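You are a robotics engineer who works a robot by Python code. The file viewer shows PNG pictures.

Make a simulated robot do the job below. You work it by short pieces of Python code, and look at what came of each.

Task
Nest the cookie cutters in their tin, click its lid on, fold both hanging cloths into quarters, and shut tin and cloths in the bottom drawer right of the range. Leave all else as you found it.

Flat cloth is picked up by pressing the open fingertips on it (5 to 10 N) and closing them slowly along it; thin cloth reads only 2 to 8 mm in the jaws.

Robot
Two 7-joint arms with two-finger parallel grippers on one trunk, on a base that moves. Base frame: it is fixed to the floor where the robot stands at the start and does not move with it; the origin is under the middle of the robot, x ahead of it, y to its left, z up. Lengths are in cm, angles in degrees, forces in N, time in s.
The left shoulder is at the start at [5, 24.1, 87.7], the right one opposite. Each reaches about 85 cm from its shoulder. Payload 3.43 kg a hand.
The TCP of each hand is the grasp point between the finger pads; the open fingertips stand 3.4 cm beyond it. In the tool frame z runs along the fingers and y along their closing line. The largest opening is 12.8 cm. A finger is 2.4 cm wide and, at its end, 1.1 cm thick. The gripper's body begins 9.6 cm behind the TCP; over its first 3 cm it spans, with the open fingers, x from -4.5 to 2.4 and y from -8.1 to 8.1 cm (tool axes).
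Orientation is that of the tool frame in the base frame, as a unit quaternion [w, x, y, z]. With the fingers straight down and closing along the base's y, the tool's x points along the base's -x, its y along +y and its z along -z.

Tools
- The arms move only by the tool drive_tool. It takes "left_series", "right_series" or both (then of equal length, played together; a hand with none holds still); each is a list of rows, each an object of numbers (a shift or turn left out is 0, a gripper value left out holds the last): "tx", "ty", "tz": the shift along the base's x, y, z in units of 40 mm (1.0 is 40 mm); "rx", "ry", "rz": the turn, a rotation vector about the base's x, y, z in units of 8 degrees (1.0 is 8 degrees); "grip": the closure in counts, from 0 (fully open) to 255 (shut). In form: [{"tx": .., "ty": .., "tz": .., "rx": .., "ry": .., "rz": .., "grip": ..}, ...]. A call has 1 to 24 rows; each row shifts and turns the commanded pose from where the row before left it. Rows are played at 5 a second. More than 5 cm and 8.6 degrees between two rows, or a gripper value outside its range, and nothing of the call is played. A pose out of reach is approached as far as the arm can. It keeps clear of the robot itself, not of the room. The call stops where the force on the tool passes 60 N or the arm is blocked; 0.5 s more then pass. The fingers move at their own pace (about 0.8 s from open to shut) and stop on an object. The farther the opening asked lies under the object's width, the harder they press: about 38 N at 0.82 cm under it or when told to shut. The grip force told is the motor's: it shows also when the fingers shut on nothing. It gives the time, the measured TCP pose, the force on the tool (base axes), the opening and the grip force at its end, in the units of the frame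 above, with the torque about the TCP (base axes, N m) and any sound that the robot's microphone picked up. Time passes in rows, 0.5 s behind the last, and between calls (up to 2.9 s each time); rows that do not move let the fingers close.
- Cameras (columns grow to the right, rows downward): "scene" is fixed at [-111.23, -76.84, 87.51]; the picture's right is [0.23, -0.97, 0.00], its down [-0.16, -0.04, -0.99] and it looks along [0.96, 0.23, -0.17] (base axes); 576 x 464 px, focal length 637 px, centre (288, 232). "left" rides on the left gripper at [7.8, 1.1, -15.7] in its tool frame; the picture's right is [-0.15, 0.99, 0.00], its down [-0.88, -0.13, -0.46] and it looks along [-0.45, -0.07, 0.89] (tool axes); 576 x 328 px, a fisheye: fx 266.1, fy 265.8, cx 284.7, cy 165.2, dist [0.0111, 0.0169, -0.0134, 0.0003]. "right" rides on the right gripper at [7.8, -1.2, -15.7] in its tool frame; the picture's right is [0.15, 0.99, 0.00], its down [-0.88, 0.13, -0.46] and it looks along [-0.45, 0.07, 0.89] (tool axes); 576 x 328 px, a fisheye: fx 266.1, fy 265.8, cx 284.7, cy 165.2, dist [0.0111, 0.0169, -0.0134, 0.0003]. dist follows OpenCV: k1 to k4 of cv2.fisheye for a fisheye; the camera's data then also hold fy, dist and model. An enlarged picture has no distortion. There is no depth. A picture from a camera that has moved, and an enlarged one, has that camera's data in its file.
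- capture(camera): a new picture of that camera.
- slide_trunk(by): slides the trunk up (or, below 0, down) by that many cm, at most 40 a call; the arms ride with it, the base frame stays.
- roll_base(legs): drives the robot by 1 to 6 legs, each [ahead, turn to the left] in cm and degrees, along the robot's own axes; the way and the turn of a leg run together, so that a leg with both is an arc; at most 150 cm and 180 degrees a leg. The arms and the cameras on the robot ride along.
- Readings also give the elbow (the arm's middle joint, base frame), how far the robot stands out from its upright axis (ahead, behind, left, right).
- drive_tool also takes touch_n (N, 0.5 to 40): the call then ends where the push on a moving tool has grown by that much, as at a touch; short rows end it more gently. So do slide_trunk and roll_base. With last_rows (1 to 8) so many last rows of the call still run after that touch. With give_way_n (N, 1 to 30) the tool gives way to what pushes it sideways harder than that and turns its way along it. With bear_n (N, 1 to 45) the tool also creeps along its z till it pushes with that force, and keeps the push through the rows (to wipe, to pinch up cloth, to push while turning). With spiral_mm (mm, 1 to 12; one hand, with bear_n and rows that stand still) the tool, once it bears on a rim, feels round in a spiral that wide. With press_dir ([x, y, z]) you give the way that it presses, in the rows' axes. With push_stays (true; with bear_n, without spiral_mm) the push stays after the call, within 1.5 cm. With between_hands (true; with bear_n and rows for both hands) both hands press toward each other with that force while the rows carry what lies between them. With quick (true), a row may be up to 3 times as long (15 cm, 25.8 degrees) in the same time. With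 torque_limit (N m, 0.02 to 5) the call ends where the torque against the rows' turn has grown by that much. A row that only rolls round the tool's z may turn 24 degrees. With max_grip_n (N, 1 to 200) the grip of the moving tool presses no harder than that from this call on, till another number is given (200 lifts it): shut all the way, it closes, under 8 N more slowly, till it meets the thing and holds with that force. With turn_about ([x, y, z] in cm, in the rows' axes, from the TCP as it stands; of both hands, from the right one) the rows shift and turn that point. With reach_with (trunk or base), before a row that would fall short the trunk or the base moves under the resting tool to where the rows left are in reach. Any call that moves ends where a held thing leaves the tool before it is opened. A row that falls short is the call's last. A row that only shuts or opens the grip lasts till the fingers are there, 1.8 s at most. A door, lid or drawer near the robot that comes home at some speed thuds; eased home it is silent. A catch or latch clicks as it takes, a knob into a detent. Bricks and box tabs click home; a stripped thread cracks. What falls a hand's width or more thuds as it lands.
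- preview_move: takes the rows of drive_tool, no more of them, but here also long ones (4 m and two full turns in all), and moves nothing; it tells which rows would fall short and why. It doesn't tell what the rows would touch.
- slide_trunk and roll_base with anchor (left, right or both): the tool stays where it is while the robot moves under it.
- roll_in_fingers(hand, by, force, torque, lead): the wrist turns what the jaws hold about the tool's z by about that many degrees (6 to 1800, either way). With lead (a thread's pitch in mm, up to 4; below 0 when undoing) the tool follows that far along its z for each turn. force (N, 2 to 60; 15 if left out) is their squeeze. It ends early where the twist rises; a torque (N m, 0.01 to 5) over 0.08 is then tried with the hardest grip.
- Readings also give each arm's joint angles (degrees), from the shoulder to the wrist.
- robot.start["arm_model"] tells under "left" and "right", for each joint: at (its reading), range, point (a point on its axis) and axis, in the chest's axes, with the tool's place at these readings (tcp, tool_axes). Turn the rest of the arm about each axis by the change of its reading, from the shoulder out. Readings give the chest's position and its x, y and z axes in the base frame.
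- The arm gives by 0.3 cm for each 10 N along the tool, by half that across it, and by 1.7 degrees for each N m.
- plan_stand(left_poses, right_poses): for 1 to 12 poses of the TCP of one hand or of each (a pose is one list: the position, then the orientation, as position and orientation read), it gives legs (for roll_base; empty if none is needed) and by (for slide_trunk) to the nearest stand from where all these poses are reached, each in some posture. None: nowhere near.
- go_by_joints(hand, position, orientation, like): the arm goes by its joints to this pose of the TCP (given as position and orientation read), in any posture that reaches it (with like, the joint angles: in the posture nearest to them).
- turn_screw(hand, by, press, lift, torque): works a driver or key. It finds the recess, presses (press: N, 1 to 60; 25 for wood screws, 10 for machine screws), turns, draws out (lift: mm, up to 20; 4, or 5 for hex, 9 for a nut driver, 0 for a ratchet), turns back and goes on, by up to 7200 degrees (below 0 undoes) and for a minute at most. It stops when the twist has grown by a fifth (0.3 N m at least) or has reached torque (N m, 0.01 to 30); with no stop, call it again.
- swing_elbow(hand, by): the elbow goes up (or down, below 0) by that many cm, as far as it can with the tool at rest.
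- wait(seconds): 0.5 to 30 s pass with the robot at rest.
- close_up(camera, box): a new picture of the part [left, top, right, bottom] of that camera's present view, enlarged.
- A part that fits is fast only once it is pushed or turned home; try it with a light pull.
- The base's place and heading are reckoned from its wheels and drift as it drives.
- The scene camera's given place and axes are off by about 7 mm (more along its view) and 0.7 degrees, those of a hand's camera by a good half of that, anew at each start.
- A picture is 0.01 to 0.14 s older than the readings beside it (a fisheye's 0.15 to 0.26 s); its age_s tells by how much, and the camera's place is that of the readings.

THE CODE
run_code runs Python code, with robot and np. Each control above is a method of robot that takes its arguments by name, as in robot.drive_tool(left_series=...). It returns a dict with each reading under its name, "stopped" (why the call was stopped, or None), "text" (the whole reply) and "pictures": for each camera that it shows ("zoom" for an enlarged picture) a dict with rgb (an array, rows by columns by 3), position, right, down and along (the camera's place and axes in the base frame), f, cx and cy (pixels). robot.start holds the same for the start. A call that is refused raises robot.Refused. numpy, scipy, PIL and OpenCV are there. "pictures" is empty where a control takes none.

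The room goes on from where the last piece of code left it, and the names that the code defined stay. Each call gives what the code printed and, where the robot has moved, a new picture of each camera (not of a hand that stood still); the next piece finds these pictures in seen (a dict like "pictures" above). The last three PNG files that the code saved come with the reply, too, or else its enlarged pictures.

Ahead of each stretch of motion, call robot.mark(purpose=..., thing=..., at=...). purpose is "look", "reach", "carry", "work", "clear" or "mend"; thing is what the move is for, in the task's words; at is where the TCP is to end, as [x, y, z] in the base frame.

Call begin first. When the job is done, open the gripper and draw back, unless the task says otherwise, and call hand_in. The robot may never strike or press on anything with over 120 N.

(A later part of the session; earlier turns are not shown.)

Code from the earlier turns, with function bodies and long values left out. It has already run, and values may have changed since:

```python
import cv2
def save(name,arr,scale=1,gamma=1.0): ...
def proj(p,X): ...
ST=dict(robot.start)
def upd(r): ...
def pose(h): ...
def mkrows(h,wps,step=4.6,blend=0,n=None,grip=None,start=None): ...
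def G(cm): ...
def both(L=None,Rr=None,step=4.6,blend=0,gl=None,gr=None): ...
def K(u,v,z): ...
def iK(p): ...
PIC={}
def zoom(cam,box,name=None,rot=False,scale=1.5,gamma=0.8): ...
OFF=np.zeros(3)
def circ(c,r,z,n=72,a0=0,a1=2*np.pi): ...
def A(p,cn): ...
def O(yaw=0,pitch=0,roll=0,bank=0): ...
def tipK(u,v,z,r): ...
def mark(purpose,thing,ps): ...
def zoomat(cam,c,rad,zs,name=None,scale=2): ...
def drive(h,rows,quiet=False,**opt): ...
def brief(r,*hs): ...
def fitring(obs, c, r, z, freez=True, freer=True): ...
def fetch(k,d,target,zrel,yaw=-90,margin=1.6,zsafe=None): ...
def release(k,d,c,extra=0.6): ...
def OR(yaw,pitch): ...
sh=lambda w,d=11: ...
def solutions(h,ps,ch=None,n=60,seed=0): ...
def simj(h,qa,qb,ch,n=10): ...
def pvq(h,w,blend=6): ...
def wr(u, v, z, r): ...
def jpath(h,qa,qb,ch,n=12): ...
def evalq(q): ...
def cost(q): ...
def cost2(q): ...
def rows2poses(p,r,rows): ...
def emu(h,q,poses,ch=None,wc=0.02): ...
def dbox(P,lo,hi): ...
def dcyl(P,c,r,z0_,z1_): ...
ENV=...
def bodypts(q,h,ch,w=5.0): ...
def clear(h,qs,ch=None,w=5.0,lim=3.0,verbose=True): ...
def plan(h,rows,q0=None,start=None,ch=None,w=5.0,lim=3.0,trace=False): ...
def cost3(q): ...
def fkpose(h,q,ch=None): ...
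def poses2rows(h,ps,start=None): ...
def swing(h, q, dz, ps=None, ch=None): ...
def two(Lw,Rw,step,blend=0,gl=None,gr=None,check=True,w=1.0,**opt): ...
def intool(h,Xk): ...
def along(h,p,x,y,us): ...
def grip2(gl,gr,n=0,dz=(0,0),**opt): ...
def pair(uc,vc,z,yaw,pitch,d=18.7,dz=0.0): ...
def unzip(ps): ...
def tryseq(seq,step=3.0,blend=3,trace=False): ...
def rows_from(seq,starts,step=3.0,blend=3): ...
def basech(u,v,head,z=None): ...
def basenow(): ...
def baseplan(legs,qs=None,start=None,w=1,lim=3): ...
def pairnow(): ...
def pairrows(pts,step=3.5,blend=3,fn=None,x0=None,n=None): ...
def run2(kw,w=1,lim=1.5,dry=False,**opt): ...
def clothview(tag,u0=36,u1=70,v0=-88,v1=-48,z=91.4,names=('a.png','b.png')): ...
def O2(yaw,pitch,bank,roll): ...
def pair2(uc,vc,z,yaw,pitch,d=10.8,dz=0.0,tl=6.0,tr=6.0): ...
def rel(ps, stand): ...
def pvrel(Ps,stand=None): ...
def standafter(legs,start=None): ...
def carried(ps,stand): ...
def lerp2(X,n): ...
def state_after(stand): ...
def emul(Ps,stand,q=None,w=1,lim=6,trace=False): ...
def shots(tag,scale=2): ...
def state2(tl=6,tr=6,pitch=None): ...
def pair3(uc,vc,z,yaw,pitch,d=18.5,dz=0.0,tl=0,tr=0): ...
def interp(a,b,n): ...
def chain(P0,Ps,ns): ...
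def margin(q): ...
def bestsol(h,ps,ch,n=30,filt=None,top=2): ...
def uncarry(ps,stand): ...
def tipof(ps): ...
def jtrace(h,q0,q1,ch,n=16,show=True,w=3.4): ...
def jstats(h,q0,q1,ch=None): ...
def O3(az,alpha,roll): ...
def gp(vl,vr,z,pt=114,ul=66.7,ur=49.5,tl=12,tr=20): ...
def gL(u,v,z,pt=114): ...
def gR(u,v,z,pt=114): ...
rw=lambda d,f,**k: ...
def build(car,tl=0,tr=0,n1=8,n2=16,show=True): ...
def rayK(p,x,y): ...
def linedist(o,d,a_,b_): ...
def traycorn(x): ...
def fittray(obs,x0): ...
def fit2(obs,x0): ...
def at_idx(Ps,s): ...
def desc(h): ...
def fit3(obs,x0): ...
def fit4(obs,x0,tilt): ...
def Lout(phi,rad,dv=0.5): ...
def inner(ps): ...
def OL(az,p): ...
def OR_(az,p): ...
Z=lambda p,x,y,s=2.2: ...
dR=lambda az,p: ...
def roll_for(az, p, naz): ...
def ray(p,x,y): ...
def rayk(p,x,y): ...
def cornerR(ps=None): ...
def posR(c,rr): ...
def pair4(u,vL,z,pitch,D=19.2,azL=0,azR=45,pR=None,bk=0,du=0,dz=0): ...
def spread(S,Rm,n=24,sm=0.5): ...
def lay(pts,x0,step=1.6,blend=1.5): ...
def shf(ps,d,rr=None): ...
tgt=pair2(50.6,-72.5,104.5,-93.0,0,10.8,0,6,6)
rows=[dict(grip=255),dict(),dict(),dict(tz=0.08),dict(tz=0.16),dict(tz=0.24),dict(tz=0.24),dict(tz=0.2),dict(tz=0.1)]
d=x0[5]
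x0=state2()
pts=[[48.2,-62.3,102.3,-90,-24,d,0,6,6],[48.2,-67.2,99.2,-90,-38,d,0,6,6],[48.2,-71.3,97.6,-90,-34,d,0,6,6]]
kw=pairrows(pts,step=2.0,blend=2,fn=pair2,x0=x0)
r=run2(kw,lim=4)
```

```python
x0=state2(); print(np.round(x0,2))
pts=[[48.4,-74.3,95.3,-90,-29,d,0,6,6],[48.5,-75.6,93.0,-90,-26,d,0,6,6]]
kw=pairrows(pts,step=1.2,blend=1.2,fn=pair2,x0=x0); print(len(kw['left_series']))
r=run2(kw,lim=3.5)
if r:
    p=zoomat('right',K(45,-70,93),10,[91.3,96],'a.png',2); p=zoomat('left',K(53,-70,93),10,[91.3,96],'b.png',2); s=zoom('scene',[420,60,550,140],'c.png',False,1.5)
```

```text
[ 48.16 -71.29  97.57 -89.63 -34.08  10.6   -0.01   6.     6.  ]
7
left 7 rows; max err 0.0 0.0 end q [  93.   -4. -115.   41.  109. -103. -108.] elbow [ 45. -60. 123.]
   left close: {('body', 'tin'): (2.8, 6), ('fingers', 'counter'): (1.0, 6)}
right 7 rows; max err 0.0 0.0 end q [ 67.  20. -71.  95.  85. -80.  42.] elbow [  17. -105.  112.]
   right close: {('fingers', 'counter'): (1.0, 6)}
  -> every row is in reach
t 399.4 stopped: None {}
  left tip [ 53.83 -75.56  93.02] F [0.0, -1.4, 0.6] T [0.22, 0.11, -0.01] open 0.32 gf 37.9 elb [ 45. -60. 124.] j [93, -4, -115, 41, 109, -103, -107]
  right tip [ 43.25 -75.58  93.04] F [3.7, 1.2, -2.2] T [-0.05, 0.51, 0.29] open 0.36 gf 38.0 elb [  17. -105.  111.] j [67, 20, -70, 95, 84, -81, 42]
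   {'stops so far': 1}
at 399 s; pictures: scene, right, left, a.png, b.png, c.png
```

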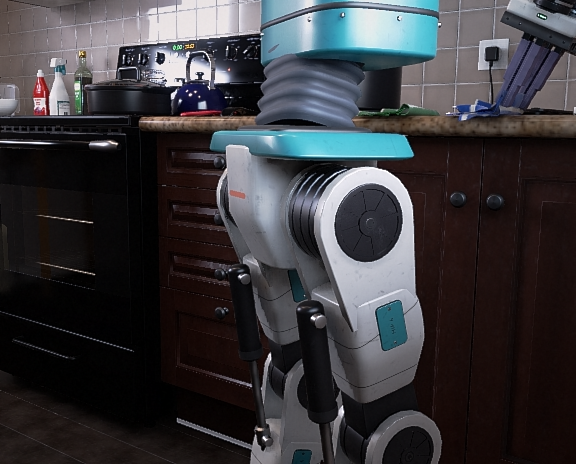

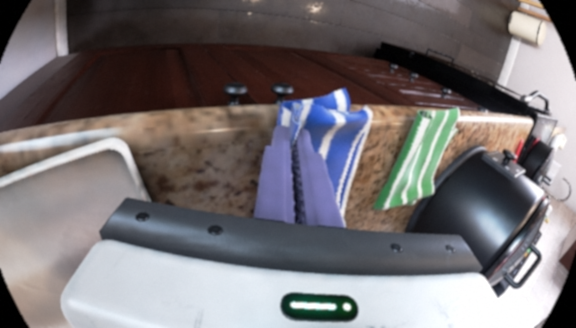

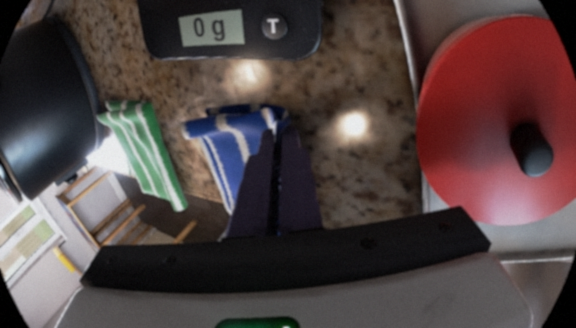

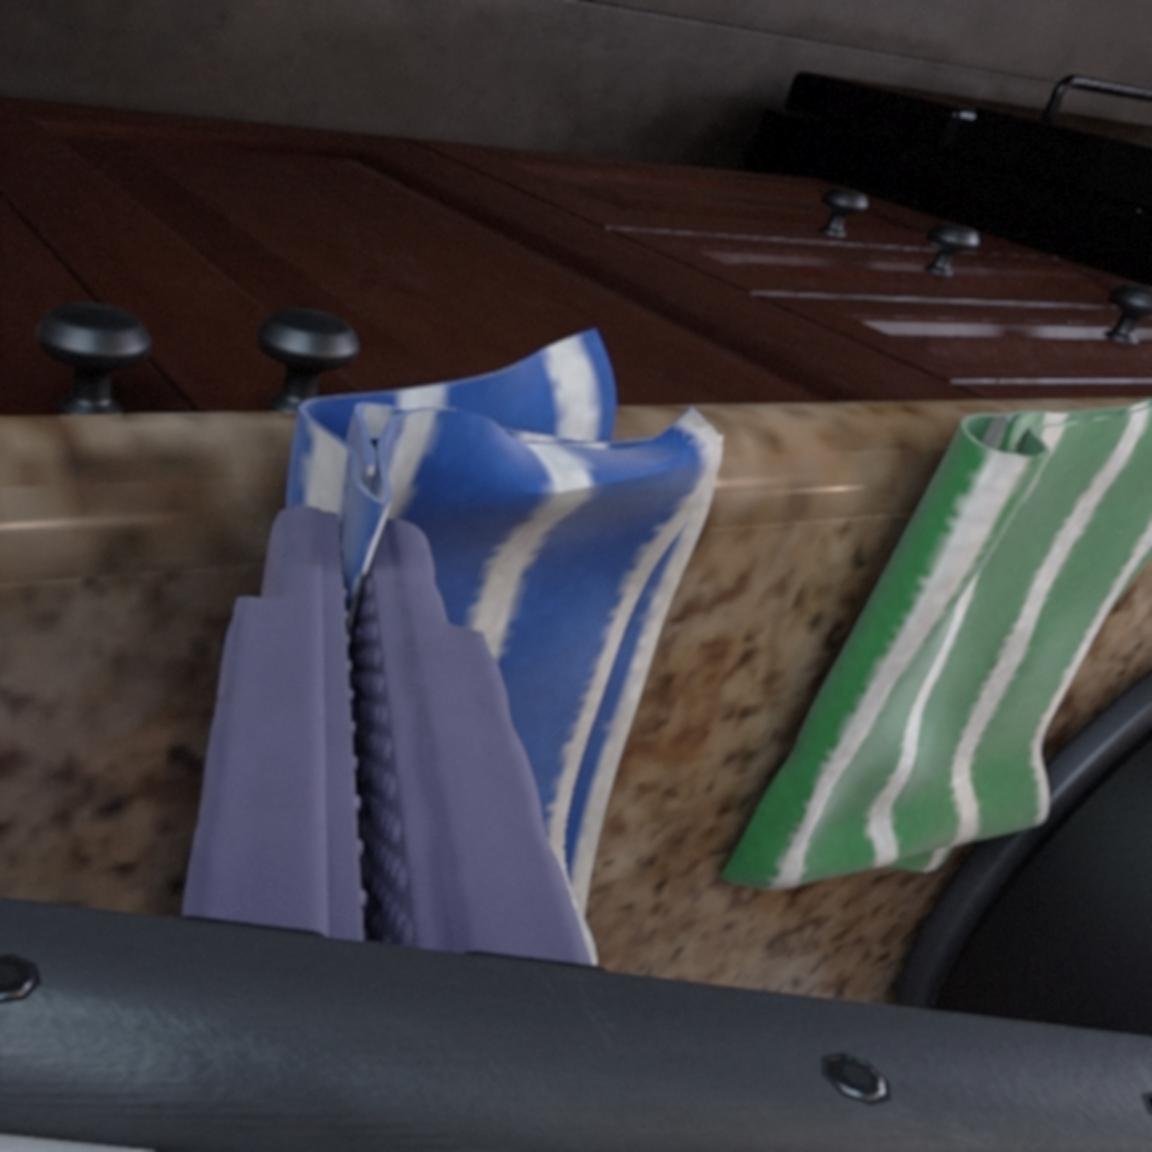

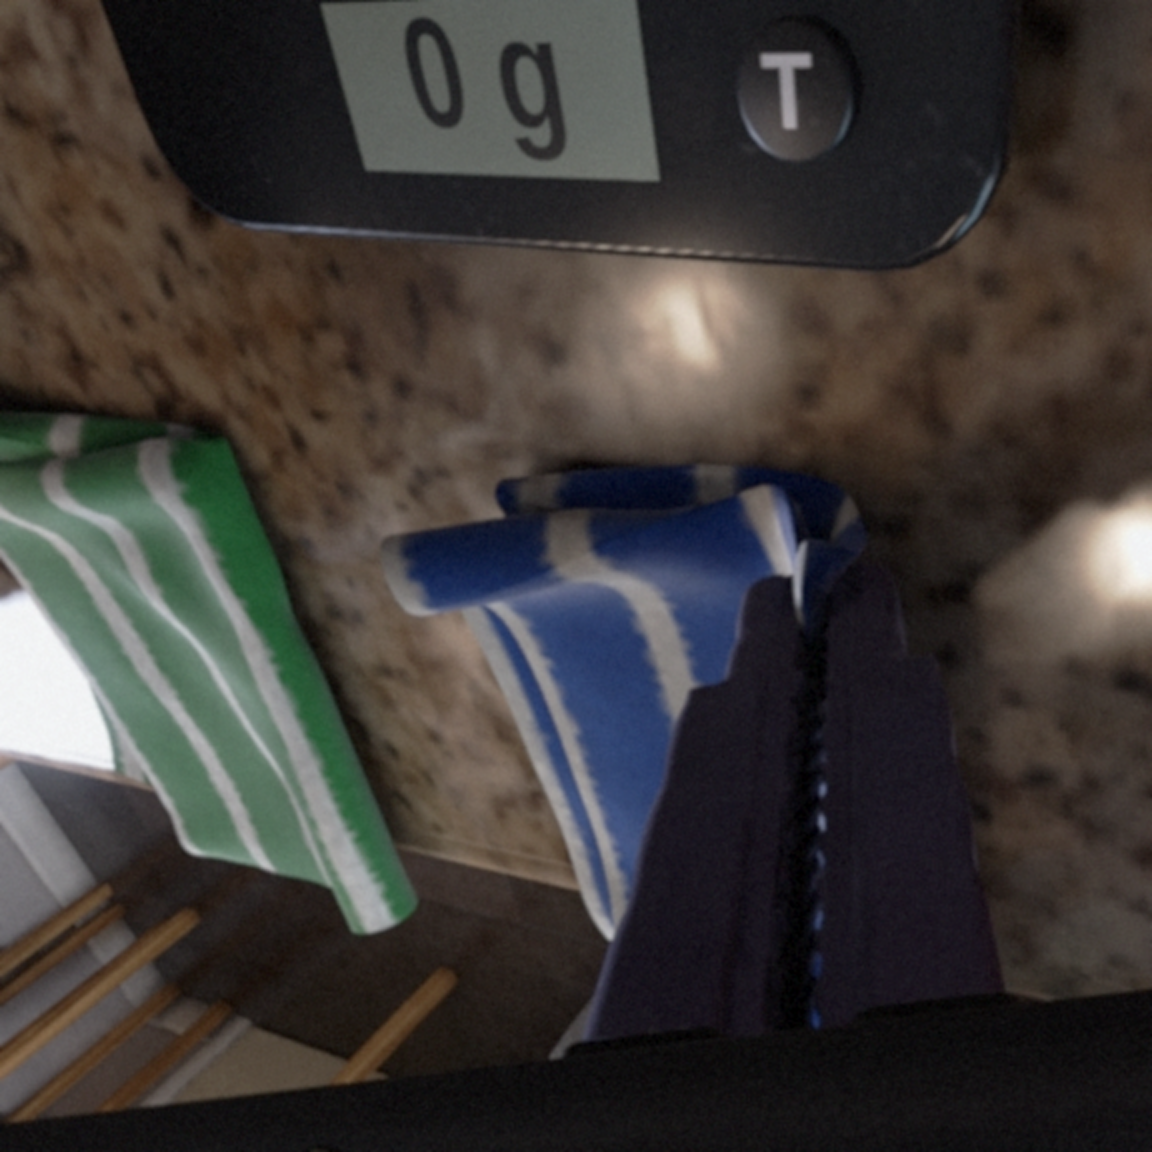

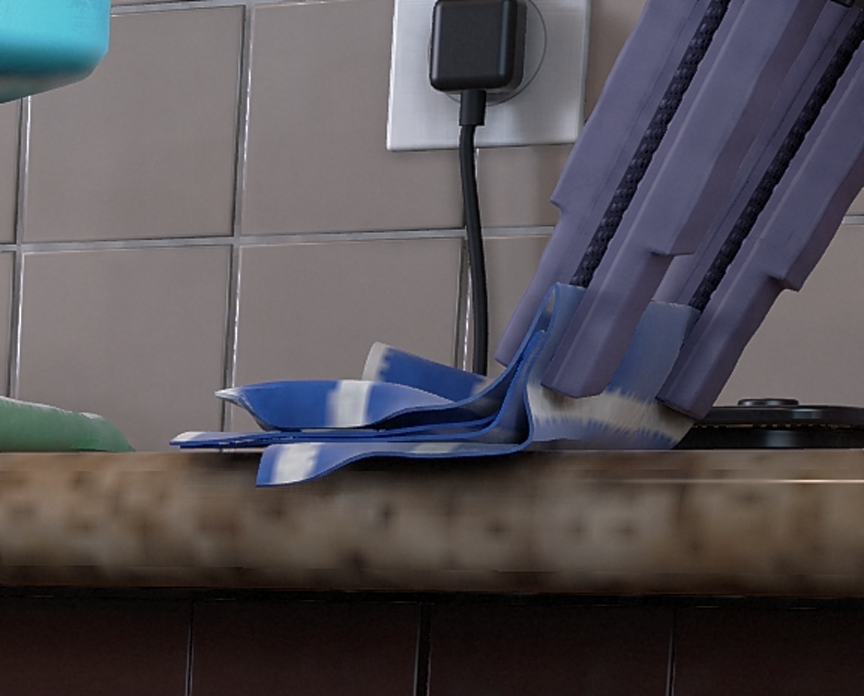

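```python
x0=state2(); print(np.round(x0,2))
pts=[[48.5,-79.6,94.0,-90,-16,d,0,6,6],[48.5,-80.0,100,-90,-6,d+0.6,0,6,6]]
mark('clear','blue cloth',pair2(*pts[-1])[1])
kw=pairrows(pts,step=1.7,blend=1.2,fn=pair2,x0=x0)
for h in('left','right'): kw[h+'_series']=[dict(grip=G(4.0),tz=0.04),dict(tz=0.04),dict()]+kw[h+'_series']
r=run2(kw,w=4,lim=2.5)
if r:
    shots('v6'); clothview('v6',36,66,-86,-42); s=zoom('scene',[400,70,540,140],'c.png',False,1.5)
```

```text
[ 48.54 -75.57  93.03 -89.89 -25.86  10.58  -0.02   6.     6.  ]
left 12 rows; max err 0.0 0.0 end q [ 102.    9. -104.   58.  111.  -93. -103.] elbow [ 48. -54. 128.]
   left close: {('fingers', 'counter'): (0.5, 0), ('fingers', 'tin'): (1.9, 7)}
right 12 rows; max err 0.0 0.0 end q [ 84.  16. -75.  97.  85. -96.  51.] elbow [  20. -104.  120.]
   right close: {('fingers', 'counter'): (0.5, 0)}
  -> every row is in reach
t 402.2 stopped: None {}
  left tip [ 54.11 -80.06 100.37] F [1.7, -1.5, -0.7] T [0.3, 0.39, 0.07] open 4.03 gf 0.2 elb [ 48. -54. 129.] j [103, 8, -106, 58, 112, -93, -103]
  right tip [ 42.84 -80.01 100.31] F [1.4, 0.5, 0.1] T [-0.02, 0.11, 0.05] open 4.03 gf 0.1 elb [  20. -104.  119.] j [82, 15, -72, 97, 83, -98, 50]
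   {'stops so far': 1}
at 402 s; pictures: scene, right, left, a.png, b.png, c.png
```

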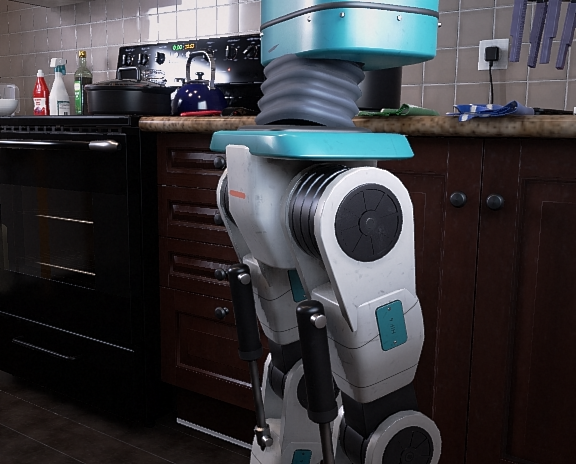

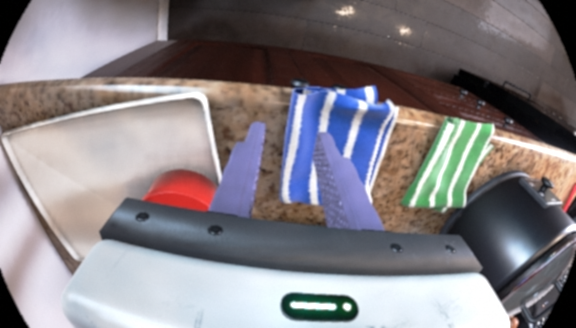

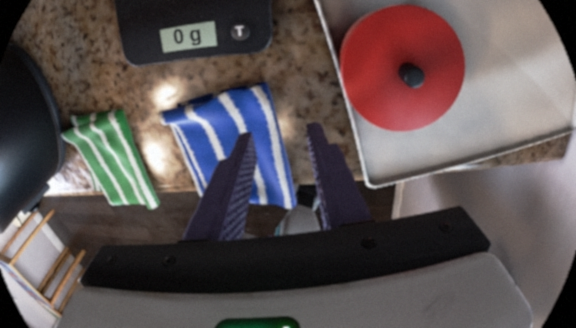

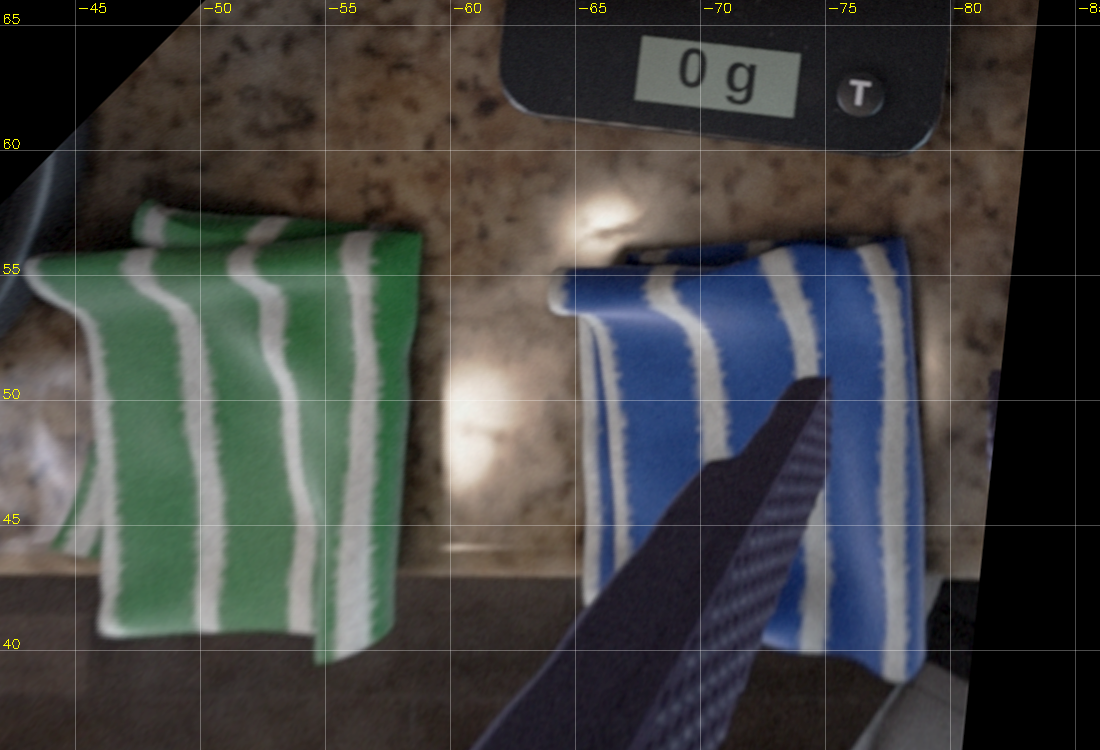

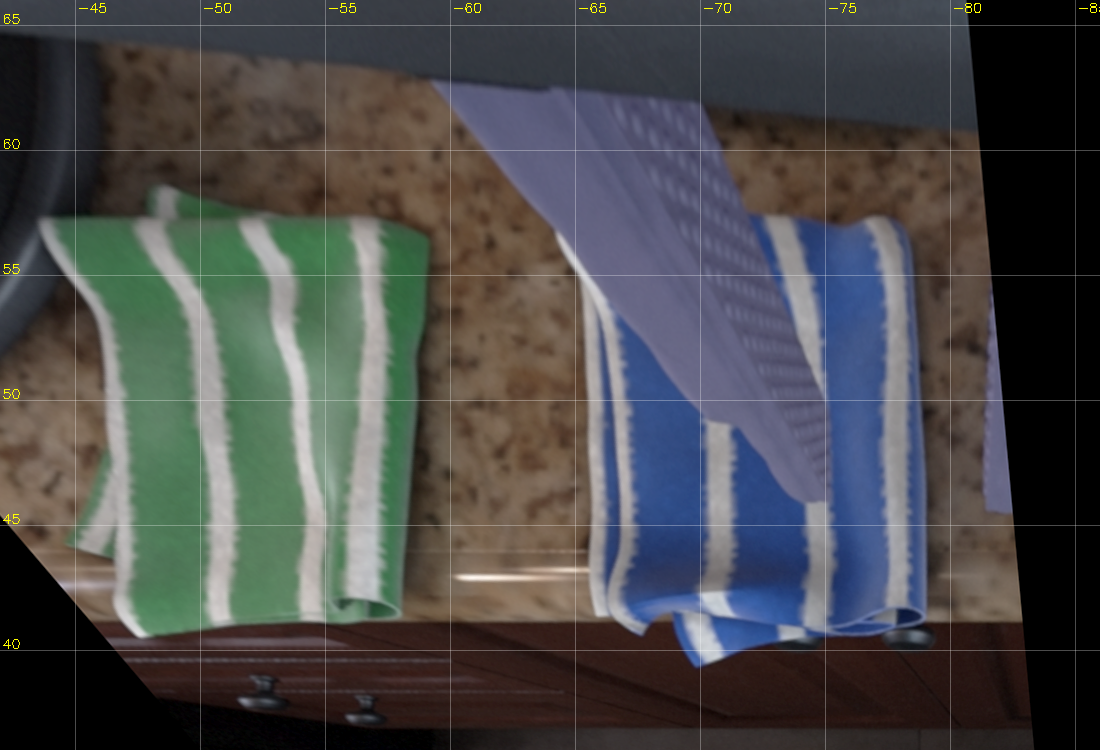

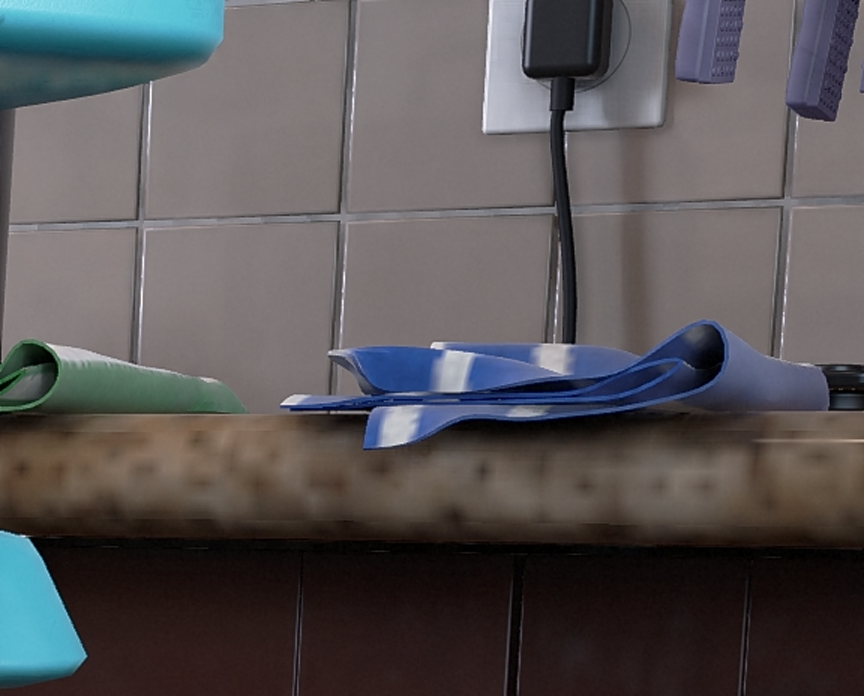

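```python
print({k:ST[k] for k in ST if 'stands' in k or 'trunk' in k or 'chest' in k or 'robot x' in k})
print({k:v for k,v in robot.start.items() if 'stands' in k or 'trunk' in k or 'chest' in k})
s=zoom('scene',[140,230,330,440],'c.png',False,2.0,0.55); PIC['drS']=s
```

```text
{'trunk travel left (down, up)': [-39.6, 0.5], 'robot x, y, heading': [-17.19, -57.87, -50.0], 'stands out': [66.0, 28.0, 34.0, 36.0], 'chest position': [-17.11, -57.79, 122.52], 'chest axes': [[0.6427, -0.7661, -0.0001], [0.7661, 0.6427, -0.0001], [0.0001, 0.0, 1.0]]}
{'trunk travel left (down, up)': [-4.8, 35.3], 'stands out': [35.0, 28.0, 36.0, 60.0], 'chest position': [-0.0, -0.0, 87.7], 'chest axes': [[1.0, 0.0, 0.0], [0.0, 1.0, 0.0], [0.0, 0.0, 1.0]]}
at 402 s; pictures: c.png
```

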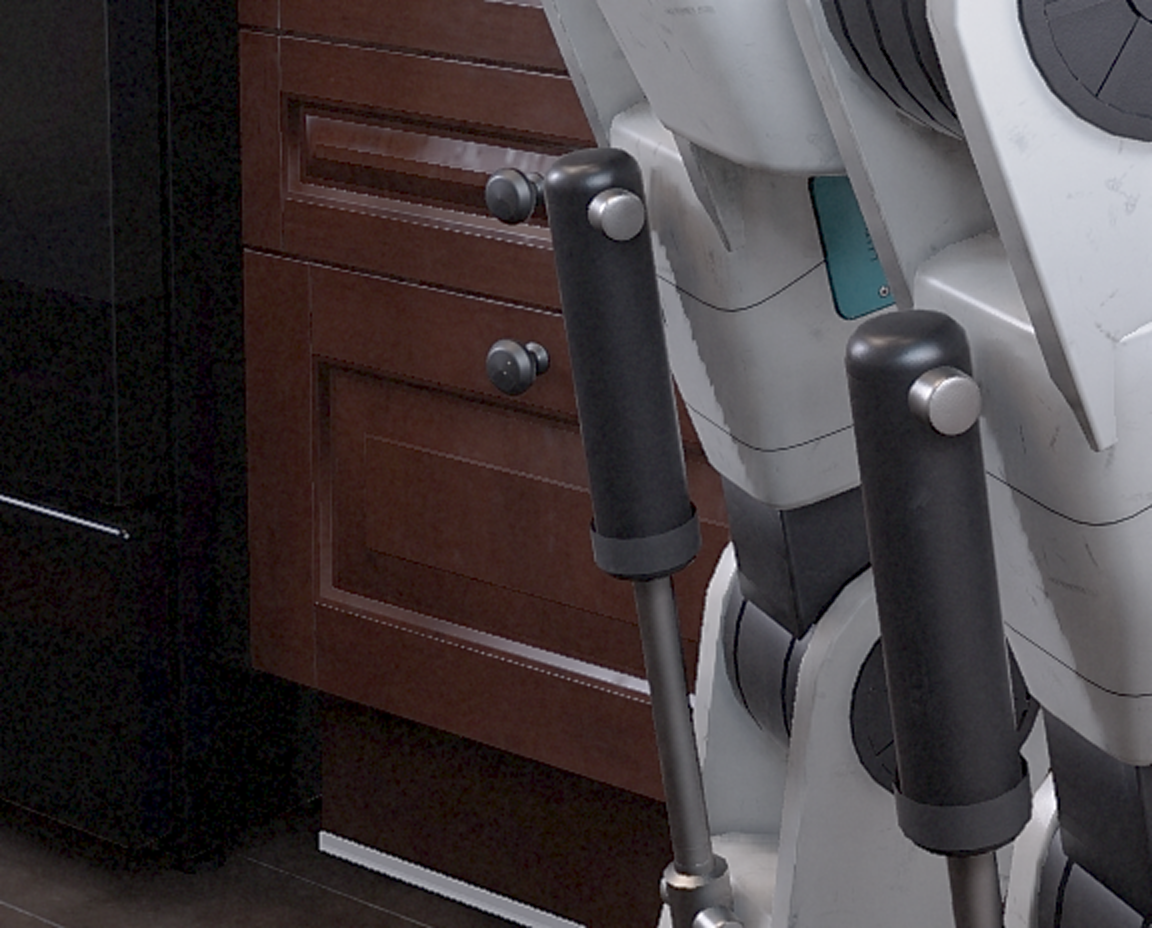

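```python
pz=zoomat('left',K(58,-90.7,97),7,[92,98.4],'a.png',2); PIC['w0L']=pz
zl=A(pz,'L')
o=cv2.resize(pz['rgb'],None,fx=2,fy=2,interpolation=cv2.INTER_CUBIC)
for rad,z in((5.6,96.6),(0.88,98.4)):
    for p_ in proj(zl,circ(K(58,-90.7,0),rad,z,60)+OFF): cv2.circle(o,(int(p_[0]*2+.5),int(p_[1]*2+.5)),2,(0,255,0),-1)
save('a.png',o,1,0.8)
for az,tl in((-52,9),(-45,10),(-35,11)):
    Rg=O(az,tl,180); Lw=[tipK(57.2,-88,102.5,Rg),tipK(58,-90.7,101,Rg),tipK(58,-90.7,96.9,Rg)]
    rows=mkrows('left',Lw,3.5,2); plan('left',rows,w=4,lim=1); print(robot.preview_move(left_series=rows)['text'][:200])
```

```text
left 13 rows; max err 0.0 0.0 end q [  96.   -1. -101.   47.   98.  -78. -156.] elbow [ 46. -59. 125.]
   left close: {('fingers', 'tin'): (0.1, 12)}
every row is in reach
left 12 rows; max err 0.0 0.0 end q [  96.   -0. -102.   49.   97.  -77. -147.] elbow [ 46. -59. 126.]
   left close: {('fingers', 'tin'): (0.1, 11)}
every row is in reach
left 11 rows; max err 0.0 0.0 end q [  97.   -1. -104.   50.   97.  -76. -135.] elbow [ 46. -59. 126.]
   left close: {('fingers', 'tin'): (0.1, 10)}
every row is in reach
at 402 s; pictures: scene, a.png
```

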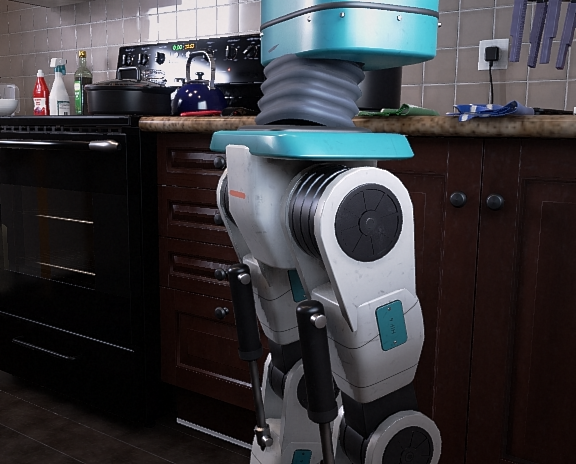

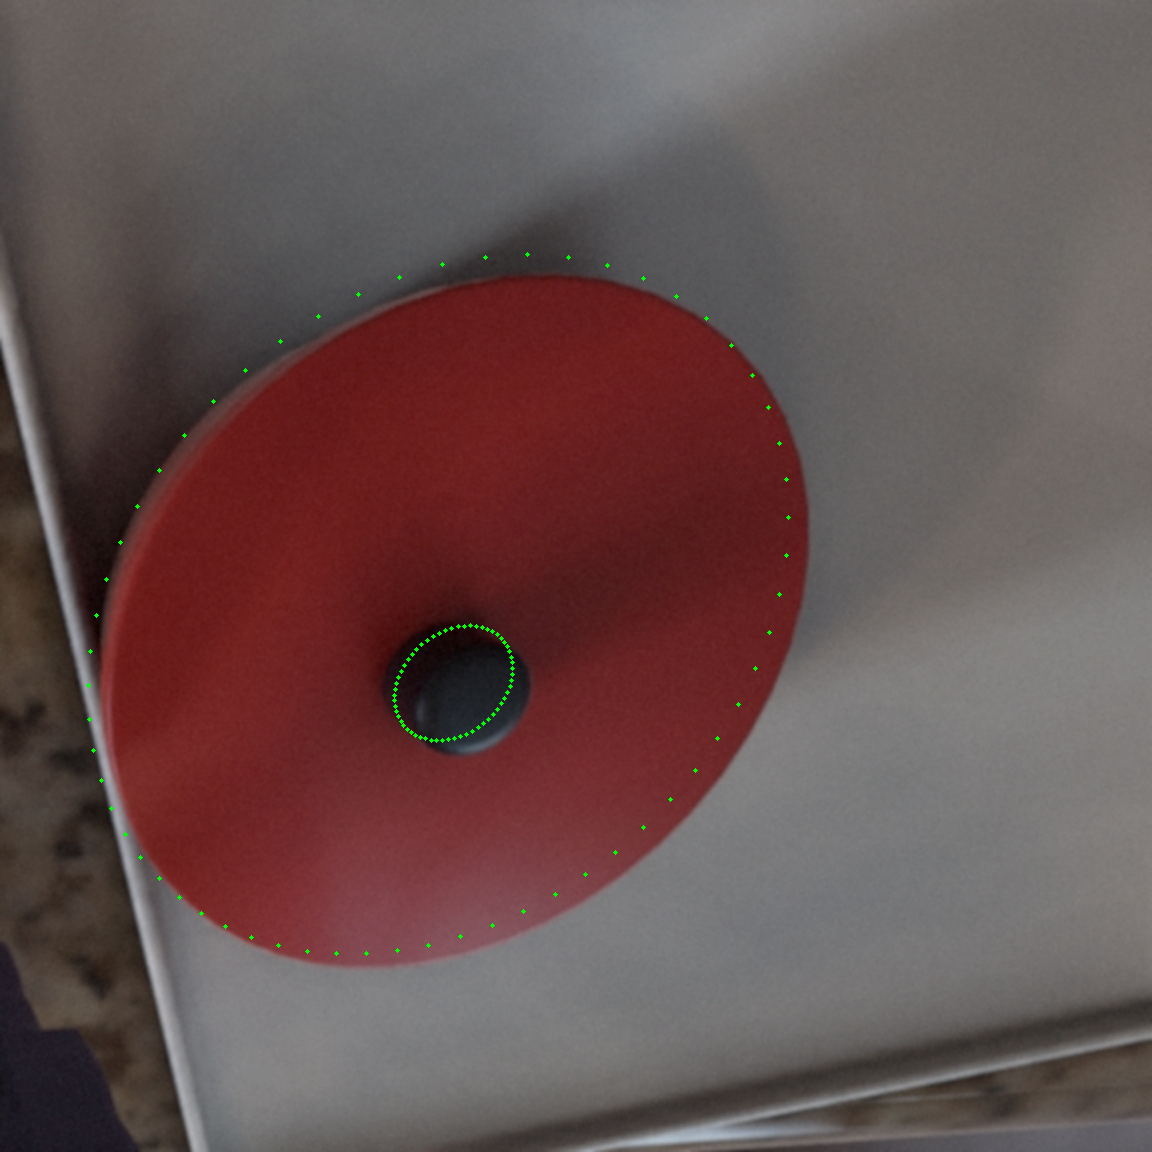

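```python
TIN=np.array([57.75,-90.95,98.4])
def RF(x,y,z,st=None):
    u,v,h=st or basenow(); h=np.radians(h); return np.array([u+x*np.cos(h)-y*np.sin(h),v+x*np.sin(h)+y*np.cos(h),z])
hd=basenow()[2]
RgT=O(-15,4,180)
Lw=[tipK(56.5,-86.5,102,RgT),tipK(*TIN[:2],100.3,RgT)]
Rw=[tipK(*RF(46,-8,97),O(hd+18,38,0))]
kw=both(Lw,Rw,3.5,2,G(3.6),G(6.0))
mark('reach','tin',tipK(*TIN[:2],96.9,RgT))
print(robot.preview_move(left_series=poses2rows('left',[Lw[-1],tipK(*TIN[:2],96.9,RgT),tipK(*TIN[:2],103,RgT)]))['text'][:200])
r=run2(kw,w=4,lim=1.5)
if r:
    pz=zoomat('left',K(*TIN[:2],97),7,[92,98.4],'a.png',2); PIC['w1L']=pz; zl=A(pz,'L')
    o=cv2.resize(pz['rgb'],None,fx=2,fy=2,interpolation=cv2.INTER_CUBIC)
    for rad,z in((5.6,96.6),(0.88,98.4)):
        for p_ in proj(zl,circ(K(*TIN[:2],0),rad,z,60)+OFF): cv2.circle(o,(int(p_[0]*2+.5),int(p_[1]*2+.5)),2,(0,255,0),-1)
    save('a.png',o,1,0.8)
```

```text
every row is in reach
left 8 rows; max err 0.0 0.0 end q [  98.  -14. -104.   23.  104.  -89. -130.] elbow [ 42. -64. 126.]
   left close: {}
right 8 rows; max err 0.0 0.0 end q [ 73.  41. -82. 133.  42. -84.  73.] elbow [   8. -112.  116.]
   right close: {}
  -> every row is in reach
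t 404.3 stopped: None {}
  left tip [ 57.76 -90.92 100.23] F [0.2, -3.2, 1.2] T [0.87, 0.11, 0.07] open 3.64 gf 0.0 elb [ 41. -64. 126.] j [98, -14, -105, 22, 106, -89, -130]
  right tip [ 40.57 -89.64  97.04] F [1.1, -0.5, 0.1] T [0.06, 0.17, -0.05] open 5.94 gf 0.0 elb [   8. -111.  115.] j [71, 41, -80, 133, 41, -85, 71]
   {'stops so far': 1}
at 404 s; pictures: scene, right, left, a.png
```

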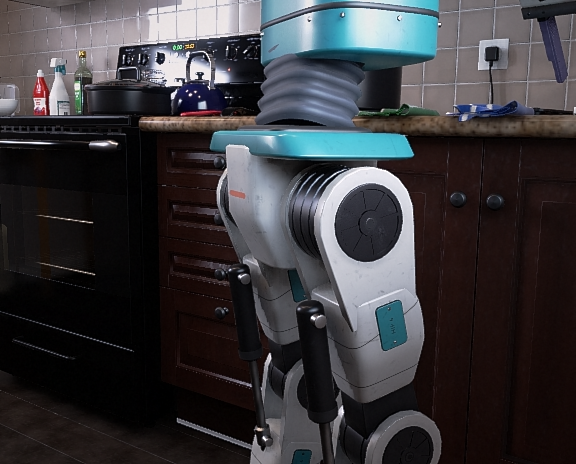

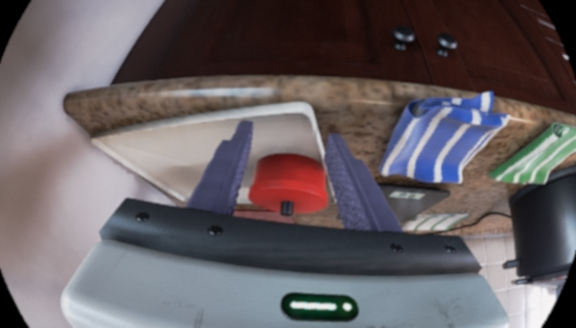

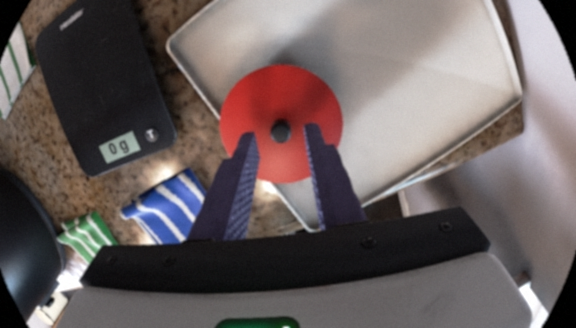

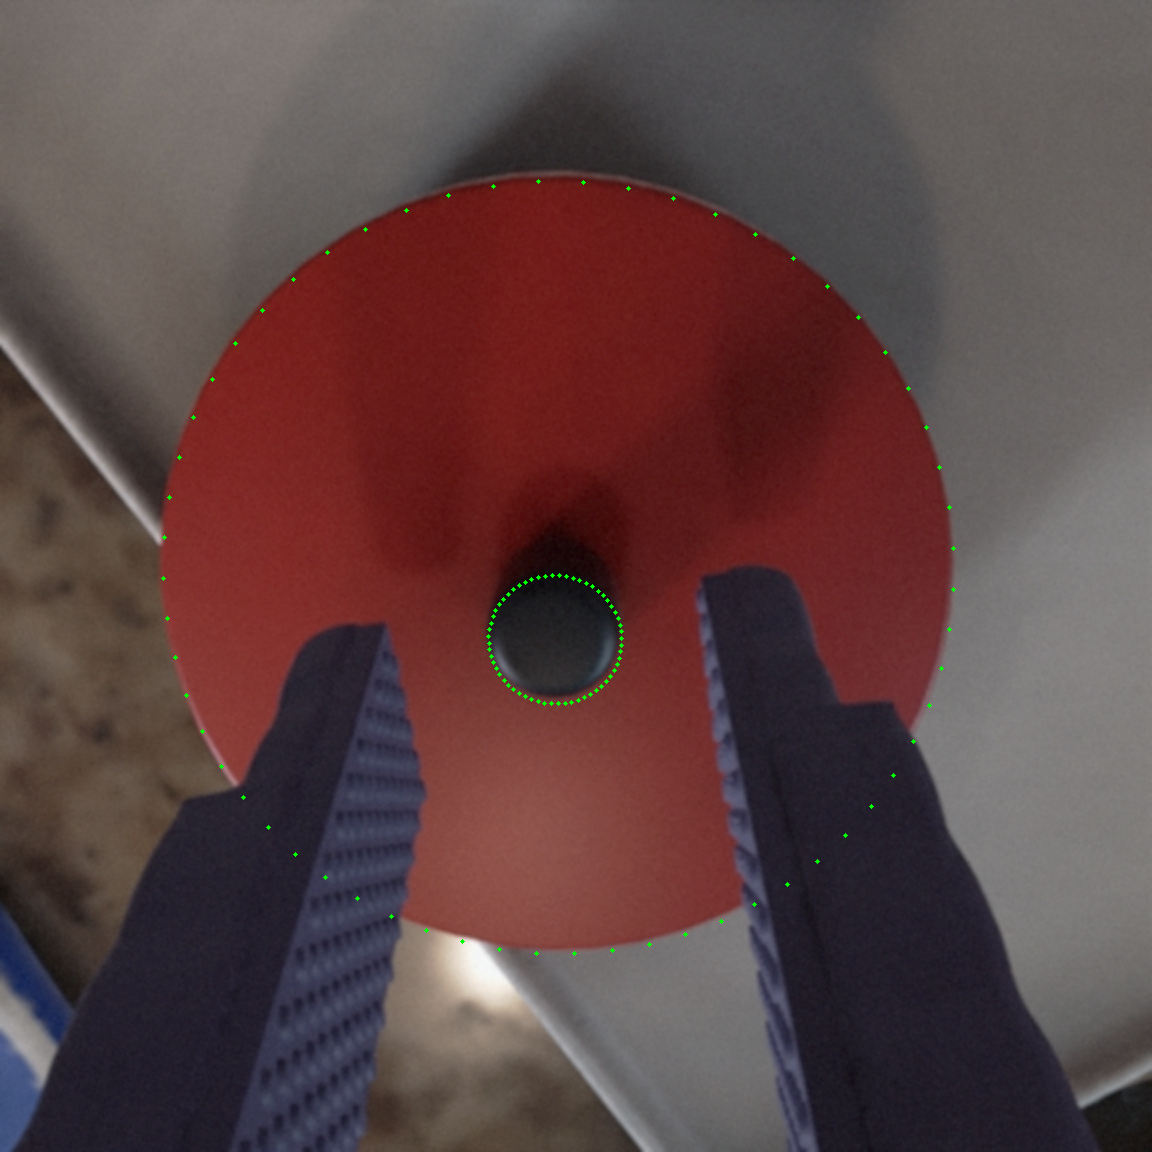

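```python
pz0=zoomat('right',K(*TIN[:2],95),7,[91.5,98.6],'c.png',1.5); PIC['w2R0']=pz0
g=tipK(57.8,-90.95,96.88,RgT)
rows=mkrows('left',[g],1.4,0)+[dict(grip=255),{}]
r=drive('left',rows)
up=tipK(57.5,-90.8,101,RgT)
mark('carry','tin',up)
r=drive('left',mkrows('left',[up],1.3,0))
pz=zoomat('right',K(*TIN[:2],98),8,[91.5,102],'b.png',1.5); PIC['w2R']=pz
```

```text
t 406.1 stopped: None {}
  left tip [ 57.76 -90.88  96.92] F [2.1, 0.1, 0.6] T [0.26, 0.17, 0.19] open 1.66 gf 38.2 elb [ 43. -63. 125.] j [95, -12, -105, 28, 103, -84, -127]
   {'left_mean force': [2.02, 0.04, 0.74], 'right_mean force': [1.06, -0.62, 0.19], 'stops so far': 1}
t 407.4 stopped: None {}
  left tip [ 57.55 -90.93 100.96] F [2.5, -2.7, -2.7] T [0.47, 0.45, -0.11] open 1.66 gf 38.3 elb [ 42. -64. 126.] j [98, -14, -102, 23, 104, -90, -130]
   {'stops so far': 1}
at 407 s; pictures: scene, left, c.png, b.png
```

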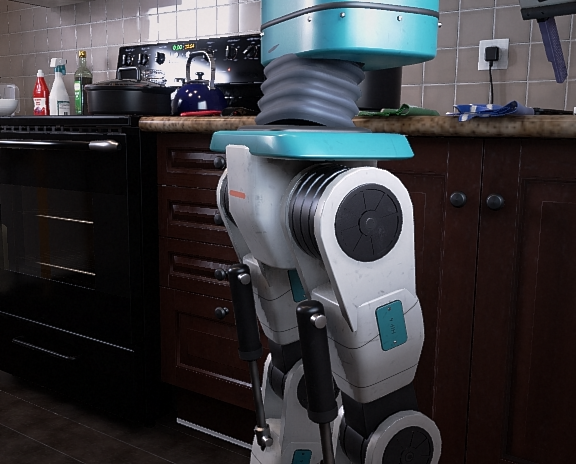

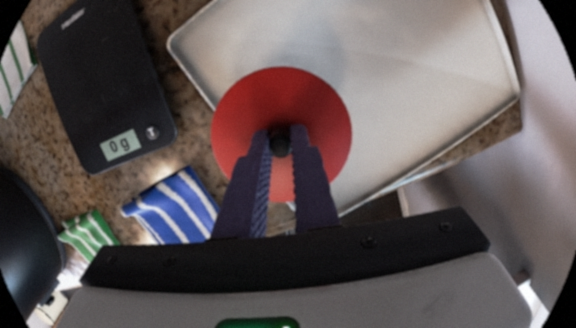

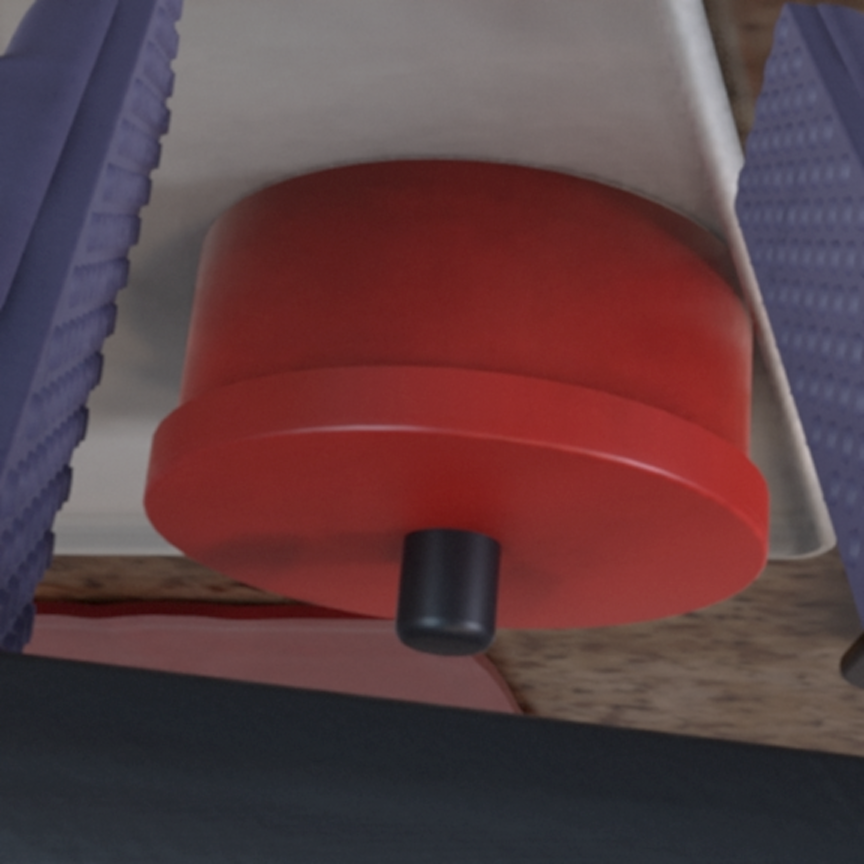

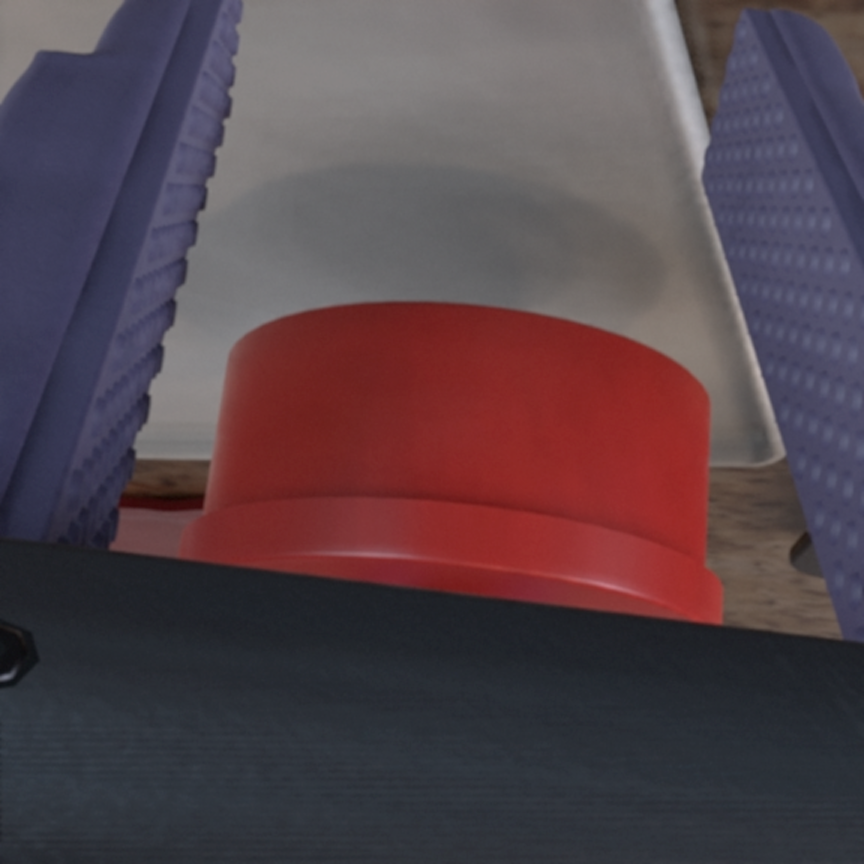

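```python
ENV['tin']=lambda P:np.full(len(P),99.)
hd=basenow()[2]
LT=tipK(*RF(43,22,103),O(hd+8,4,180))
rowsL=mkrows('left',[tipK(55,-86,103,RgT),LT],3.5,3); qL,_=plan('left',rowsL,w=1.7,lim=6,trace=True); print(robot.preview_move(left_series=rowsL)['text'][:200])
from scipy.optimize import least_squares
def solve_legs(target,x0,fixed):
    f=lambda x:np.array(standafter(fixed(x)))-np.array(target)
    s=least_squares(f,x0); return fixed(np.round(s.x,1))
SD=(-16.5,-20,6)
for l2 in(0,6):
    legs=solve_legs(SD,[-50,-58,90],lambda x:[[x[0],x[1]],[l2,x[2]]]); print(legs)
    baseplan(legs,{'left':qL,'right':ST['right_joint angles']},w=4,lim=10)
KN=np.array([46.3,-6,41.])
ch=basech(*SD,83.5)
Rc=carried(pose('right'),SD); Rc=(Rc[0]+[0,0,83.5-122.5],Rc[1]); print(tipof(Rc))
for bk in(15,28):
    seq=[tipK(*(KN+[-5,-2,4]),O(0,45,0,bk)),tipK(*(KN+[0.8,0,-0.8]),O(0,45,0,bk)),tipK(*(KN+[-16,0,-1]),O(0,22,0,bk)),tipK(*(KN+[-33,0,-1.2]),O(0,-4,0,bk))]
    ps=[];p_=Rc
    for s_ in seq: ps+=interp(p_,s_,5); p_=s_
    o=emu('right',ST['right_joint angles'],ps,ch,0.003)
    for x in o[4::5]: print(bk,x[0].round(0),round(x[1],1),'elb',iK(x[3][3]).round(0),'wr',iK(x[3][5]).round(0))
```

```text
left 11 rows; max err 0.0 0.0 end q [ 112.   51. -103.  113.  101.  -87. -111.] elbow [ 49. -31. 130.]
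      [ 100.   -7. -102.   36.  103.  -88. -124.] [ 44. -61. 128.] [ 55. -89. 128.]
      [ 103.    0. -101.   51.  104.  -88. -117.] [ 46. -58. 129.] [ 54. -87. 129.]
      [ 105.    8. -101.   63.  103.  -87. -112.] [ 48. -54. 130.] [ 53. -84. 130.]
      [ 106.   14. -101.   73.  103.  -86. -110.] [ 49. -51. 131.] [ 53. -81. 130.]
      [ 107.   20. -102.   82.  103.  -86. -108.] [ 50. -48. 131.] [ 52. -78. 130.]
      [ 108.   26. -102.   89.  102.  -86. -108.] [ 50. -45. 131.] [ 52. -75. 130.]
      [ 109.   32. -102.   96.  102.  -86. -108.] [ 50. -41. 131.] [ 52. -71. 130.]
      [ 110.   38. -102.  102.  102.  -86. -108.] [ 50. -38. 131.] [ 51. -68. 130.]
      [ 111.   44. -103.  108.  101.  -86. -109.] [ 50. -35. 131.] [ 51. -65. 130.]
      [ 112.   49. -103.  111.  101.  -87. -111.] [ 49. -33. 130.] [ 51. -63. 130.]
      [ 112.   51. -103.  113.  101.  -87. -111.] [ 49. -31. 130.] [ 51. -61. 130.]
   left close: {}
every row is in reach
[[np.float64(-47.8), np.float64(-66.3)], [0, np.float64(101.7)]]
base -> -16.5 -20.0 6.0 close: {('left', 'elbow', 'cooker'): (9.8, -35), ('right', 'upper arm', 'wall'): (8.6, -35), ('right', 'elbow', 'wall'): (7.3, -35), ('right', 'fingers', 'counter'): (8.4, -35), ('right', 'fingers', 'tray'): (7.7, -35)}
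[[np.float64(-52.8), np.float64(-62.2)], [6, np.float64(97.7)]]
base -> -16.5 -20.0 6.1 close: {('right', 'upper arm', 'wall'): (8.8, -35), ('right', 'elbow', 'wall'): (7.5, -35), ('right', 'fingers', 'counter'): (8.6, -35), ('right', 'fingers', 'tray'): (7.9, -35)}
[ 30.13 -23.07  58.03]
15 [ 56.   7. -85.  84.  11. -72.  98.] 0.0 elb [ 17. -42.  66.] wr [ 22. -13.  63.]
15 [ 56.  -2. -85.  58.  11. -56.  95.] 0.0 elb [ 16. -37.  66.] wr [ 28. -11.  59.]
15 [ 52.   6. -82.  88.  31. -75.  90.] 0.0 elb [ 16. -42.  65.] wr [ 20. -12.  64.]
15 [ 46.   7. -79.  99.  51. -84.  90.] 0.0 elb [ 14. -43.  62.] wr [ 15. -13.  66.]
28 [ 50.  13. -81.  89.   5. -61. 104.] 0.0 elb [ 15. -46.  64.] wr [ 22. -17.  62.]
28 [ 51.   4. -81.  65.   6. -46. 102.] 0.0 elb [ 15. -41.  64.] wr [ 28. -15.  57.]
28 [ 49.  15. -82.  94.  29. -61.  94.] 0.0 elb [ 15. -47.  64.] wr [ 20. -18.  62.]
28 [ 46.  18. -83. 106.  53. -66.  88.] 0.0 elb [ 14. -49.  63.] wr [ 15. -19.  64.]
at 407 s; pictures: scene
```

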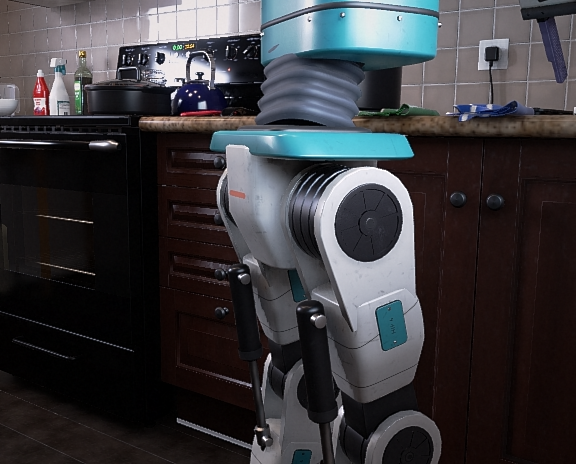

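```python
mark('carry','tin',(K(28,5,25),None))
r=drive('left',rowsL)
legs=[[-52.8,-62.2],[6,97.7]]
baseplan(legs,w=4,lim=6)
r=upd(robot.roll_base(legs=legs)); brief(r); print(basenow())
shots('x0')
```

```text
t 410.0 stopped: None {}
  left tip [ 52.55 -62.01 103.06] F [0.3, -2.6, -1.6] T [0.42, -0.24, 0.12] open 1.66 gf 38.2 elb [ 48. -31. 132.] j [117, 50, -109, 113, 103, -84, -111]
   {'stops so far': 1}
base -> -16.5 -20.0 6.1 close: {}
t 435.0 stopped: None {}
  left tip [ 25.75   3.89 102.98] F [3.9, -1.4, -1.6] T [0.28, 0.69, 0.01] open 1.66 gf 37.6 elb [  6.  28. 132.] j [117, 50, -109, 113, 103, -84, -111]
  right tip [ 30.3  -25.9   96.98] F [0.9, -1.0, 0.7] T [0.14, 0.05, 0.11] open 5.94 gf 0.1 elb [ 14. -62. 115.] j [71, 41, -80, 134, 42, -85, 71]
   {'stops so far': 1, 'cut short': 'leg 1'}
(np.float64(-16.061261625803816), np.float64(-20.22416314677771), np.float64(2.884358897633625))
at 435 s; pictures: scene, right, left, a.png, b.png
```

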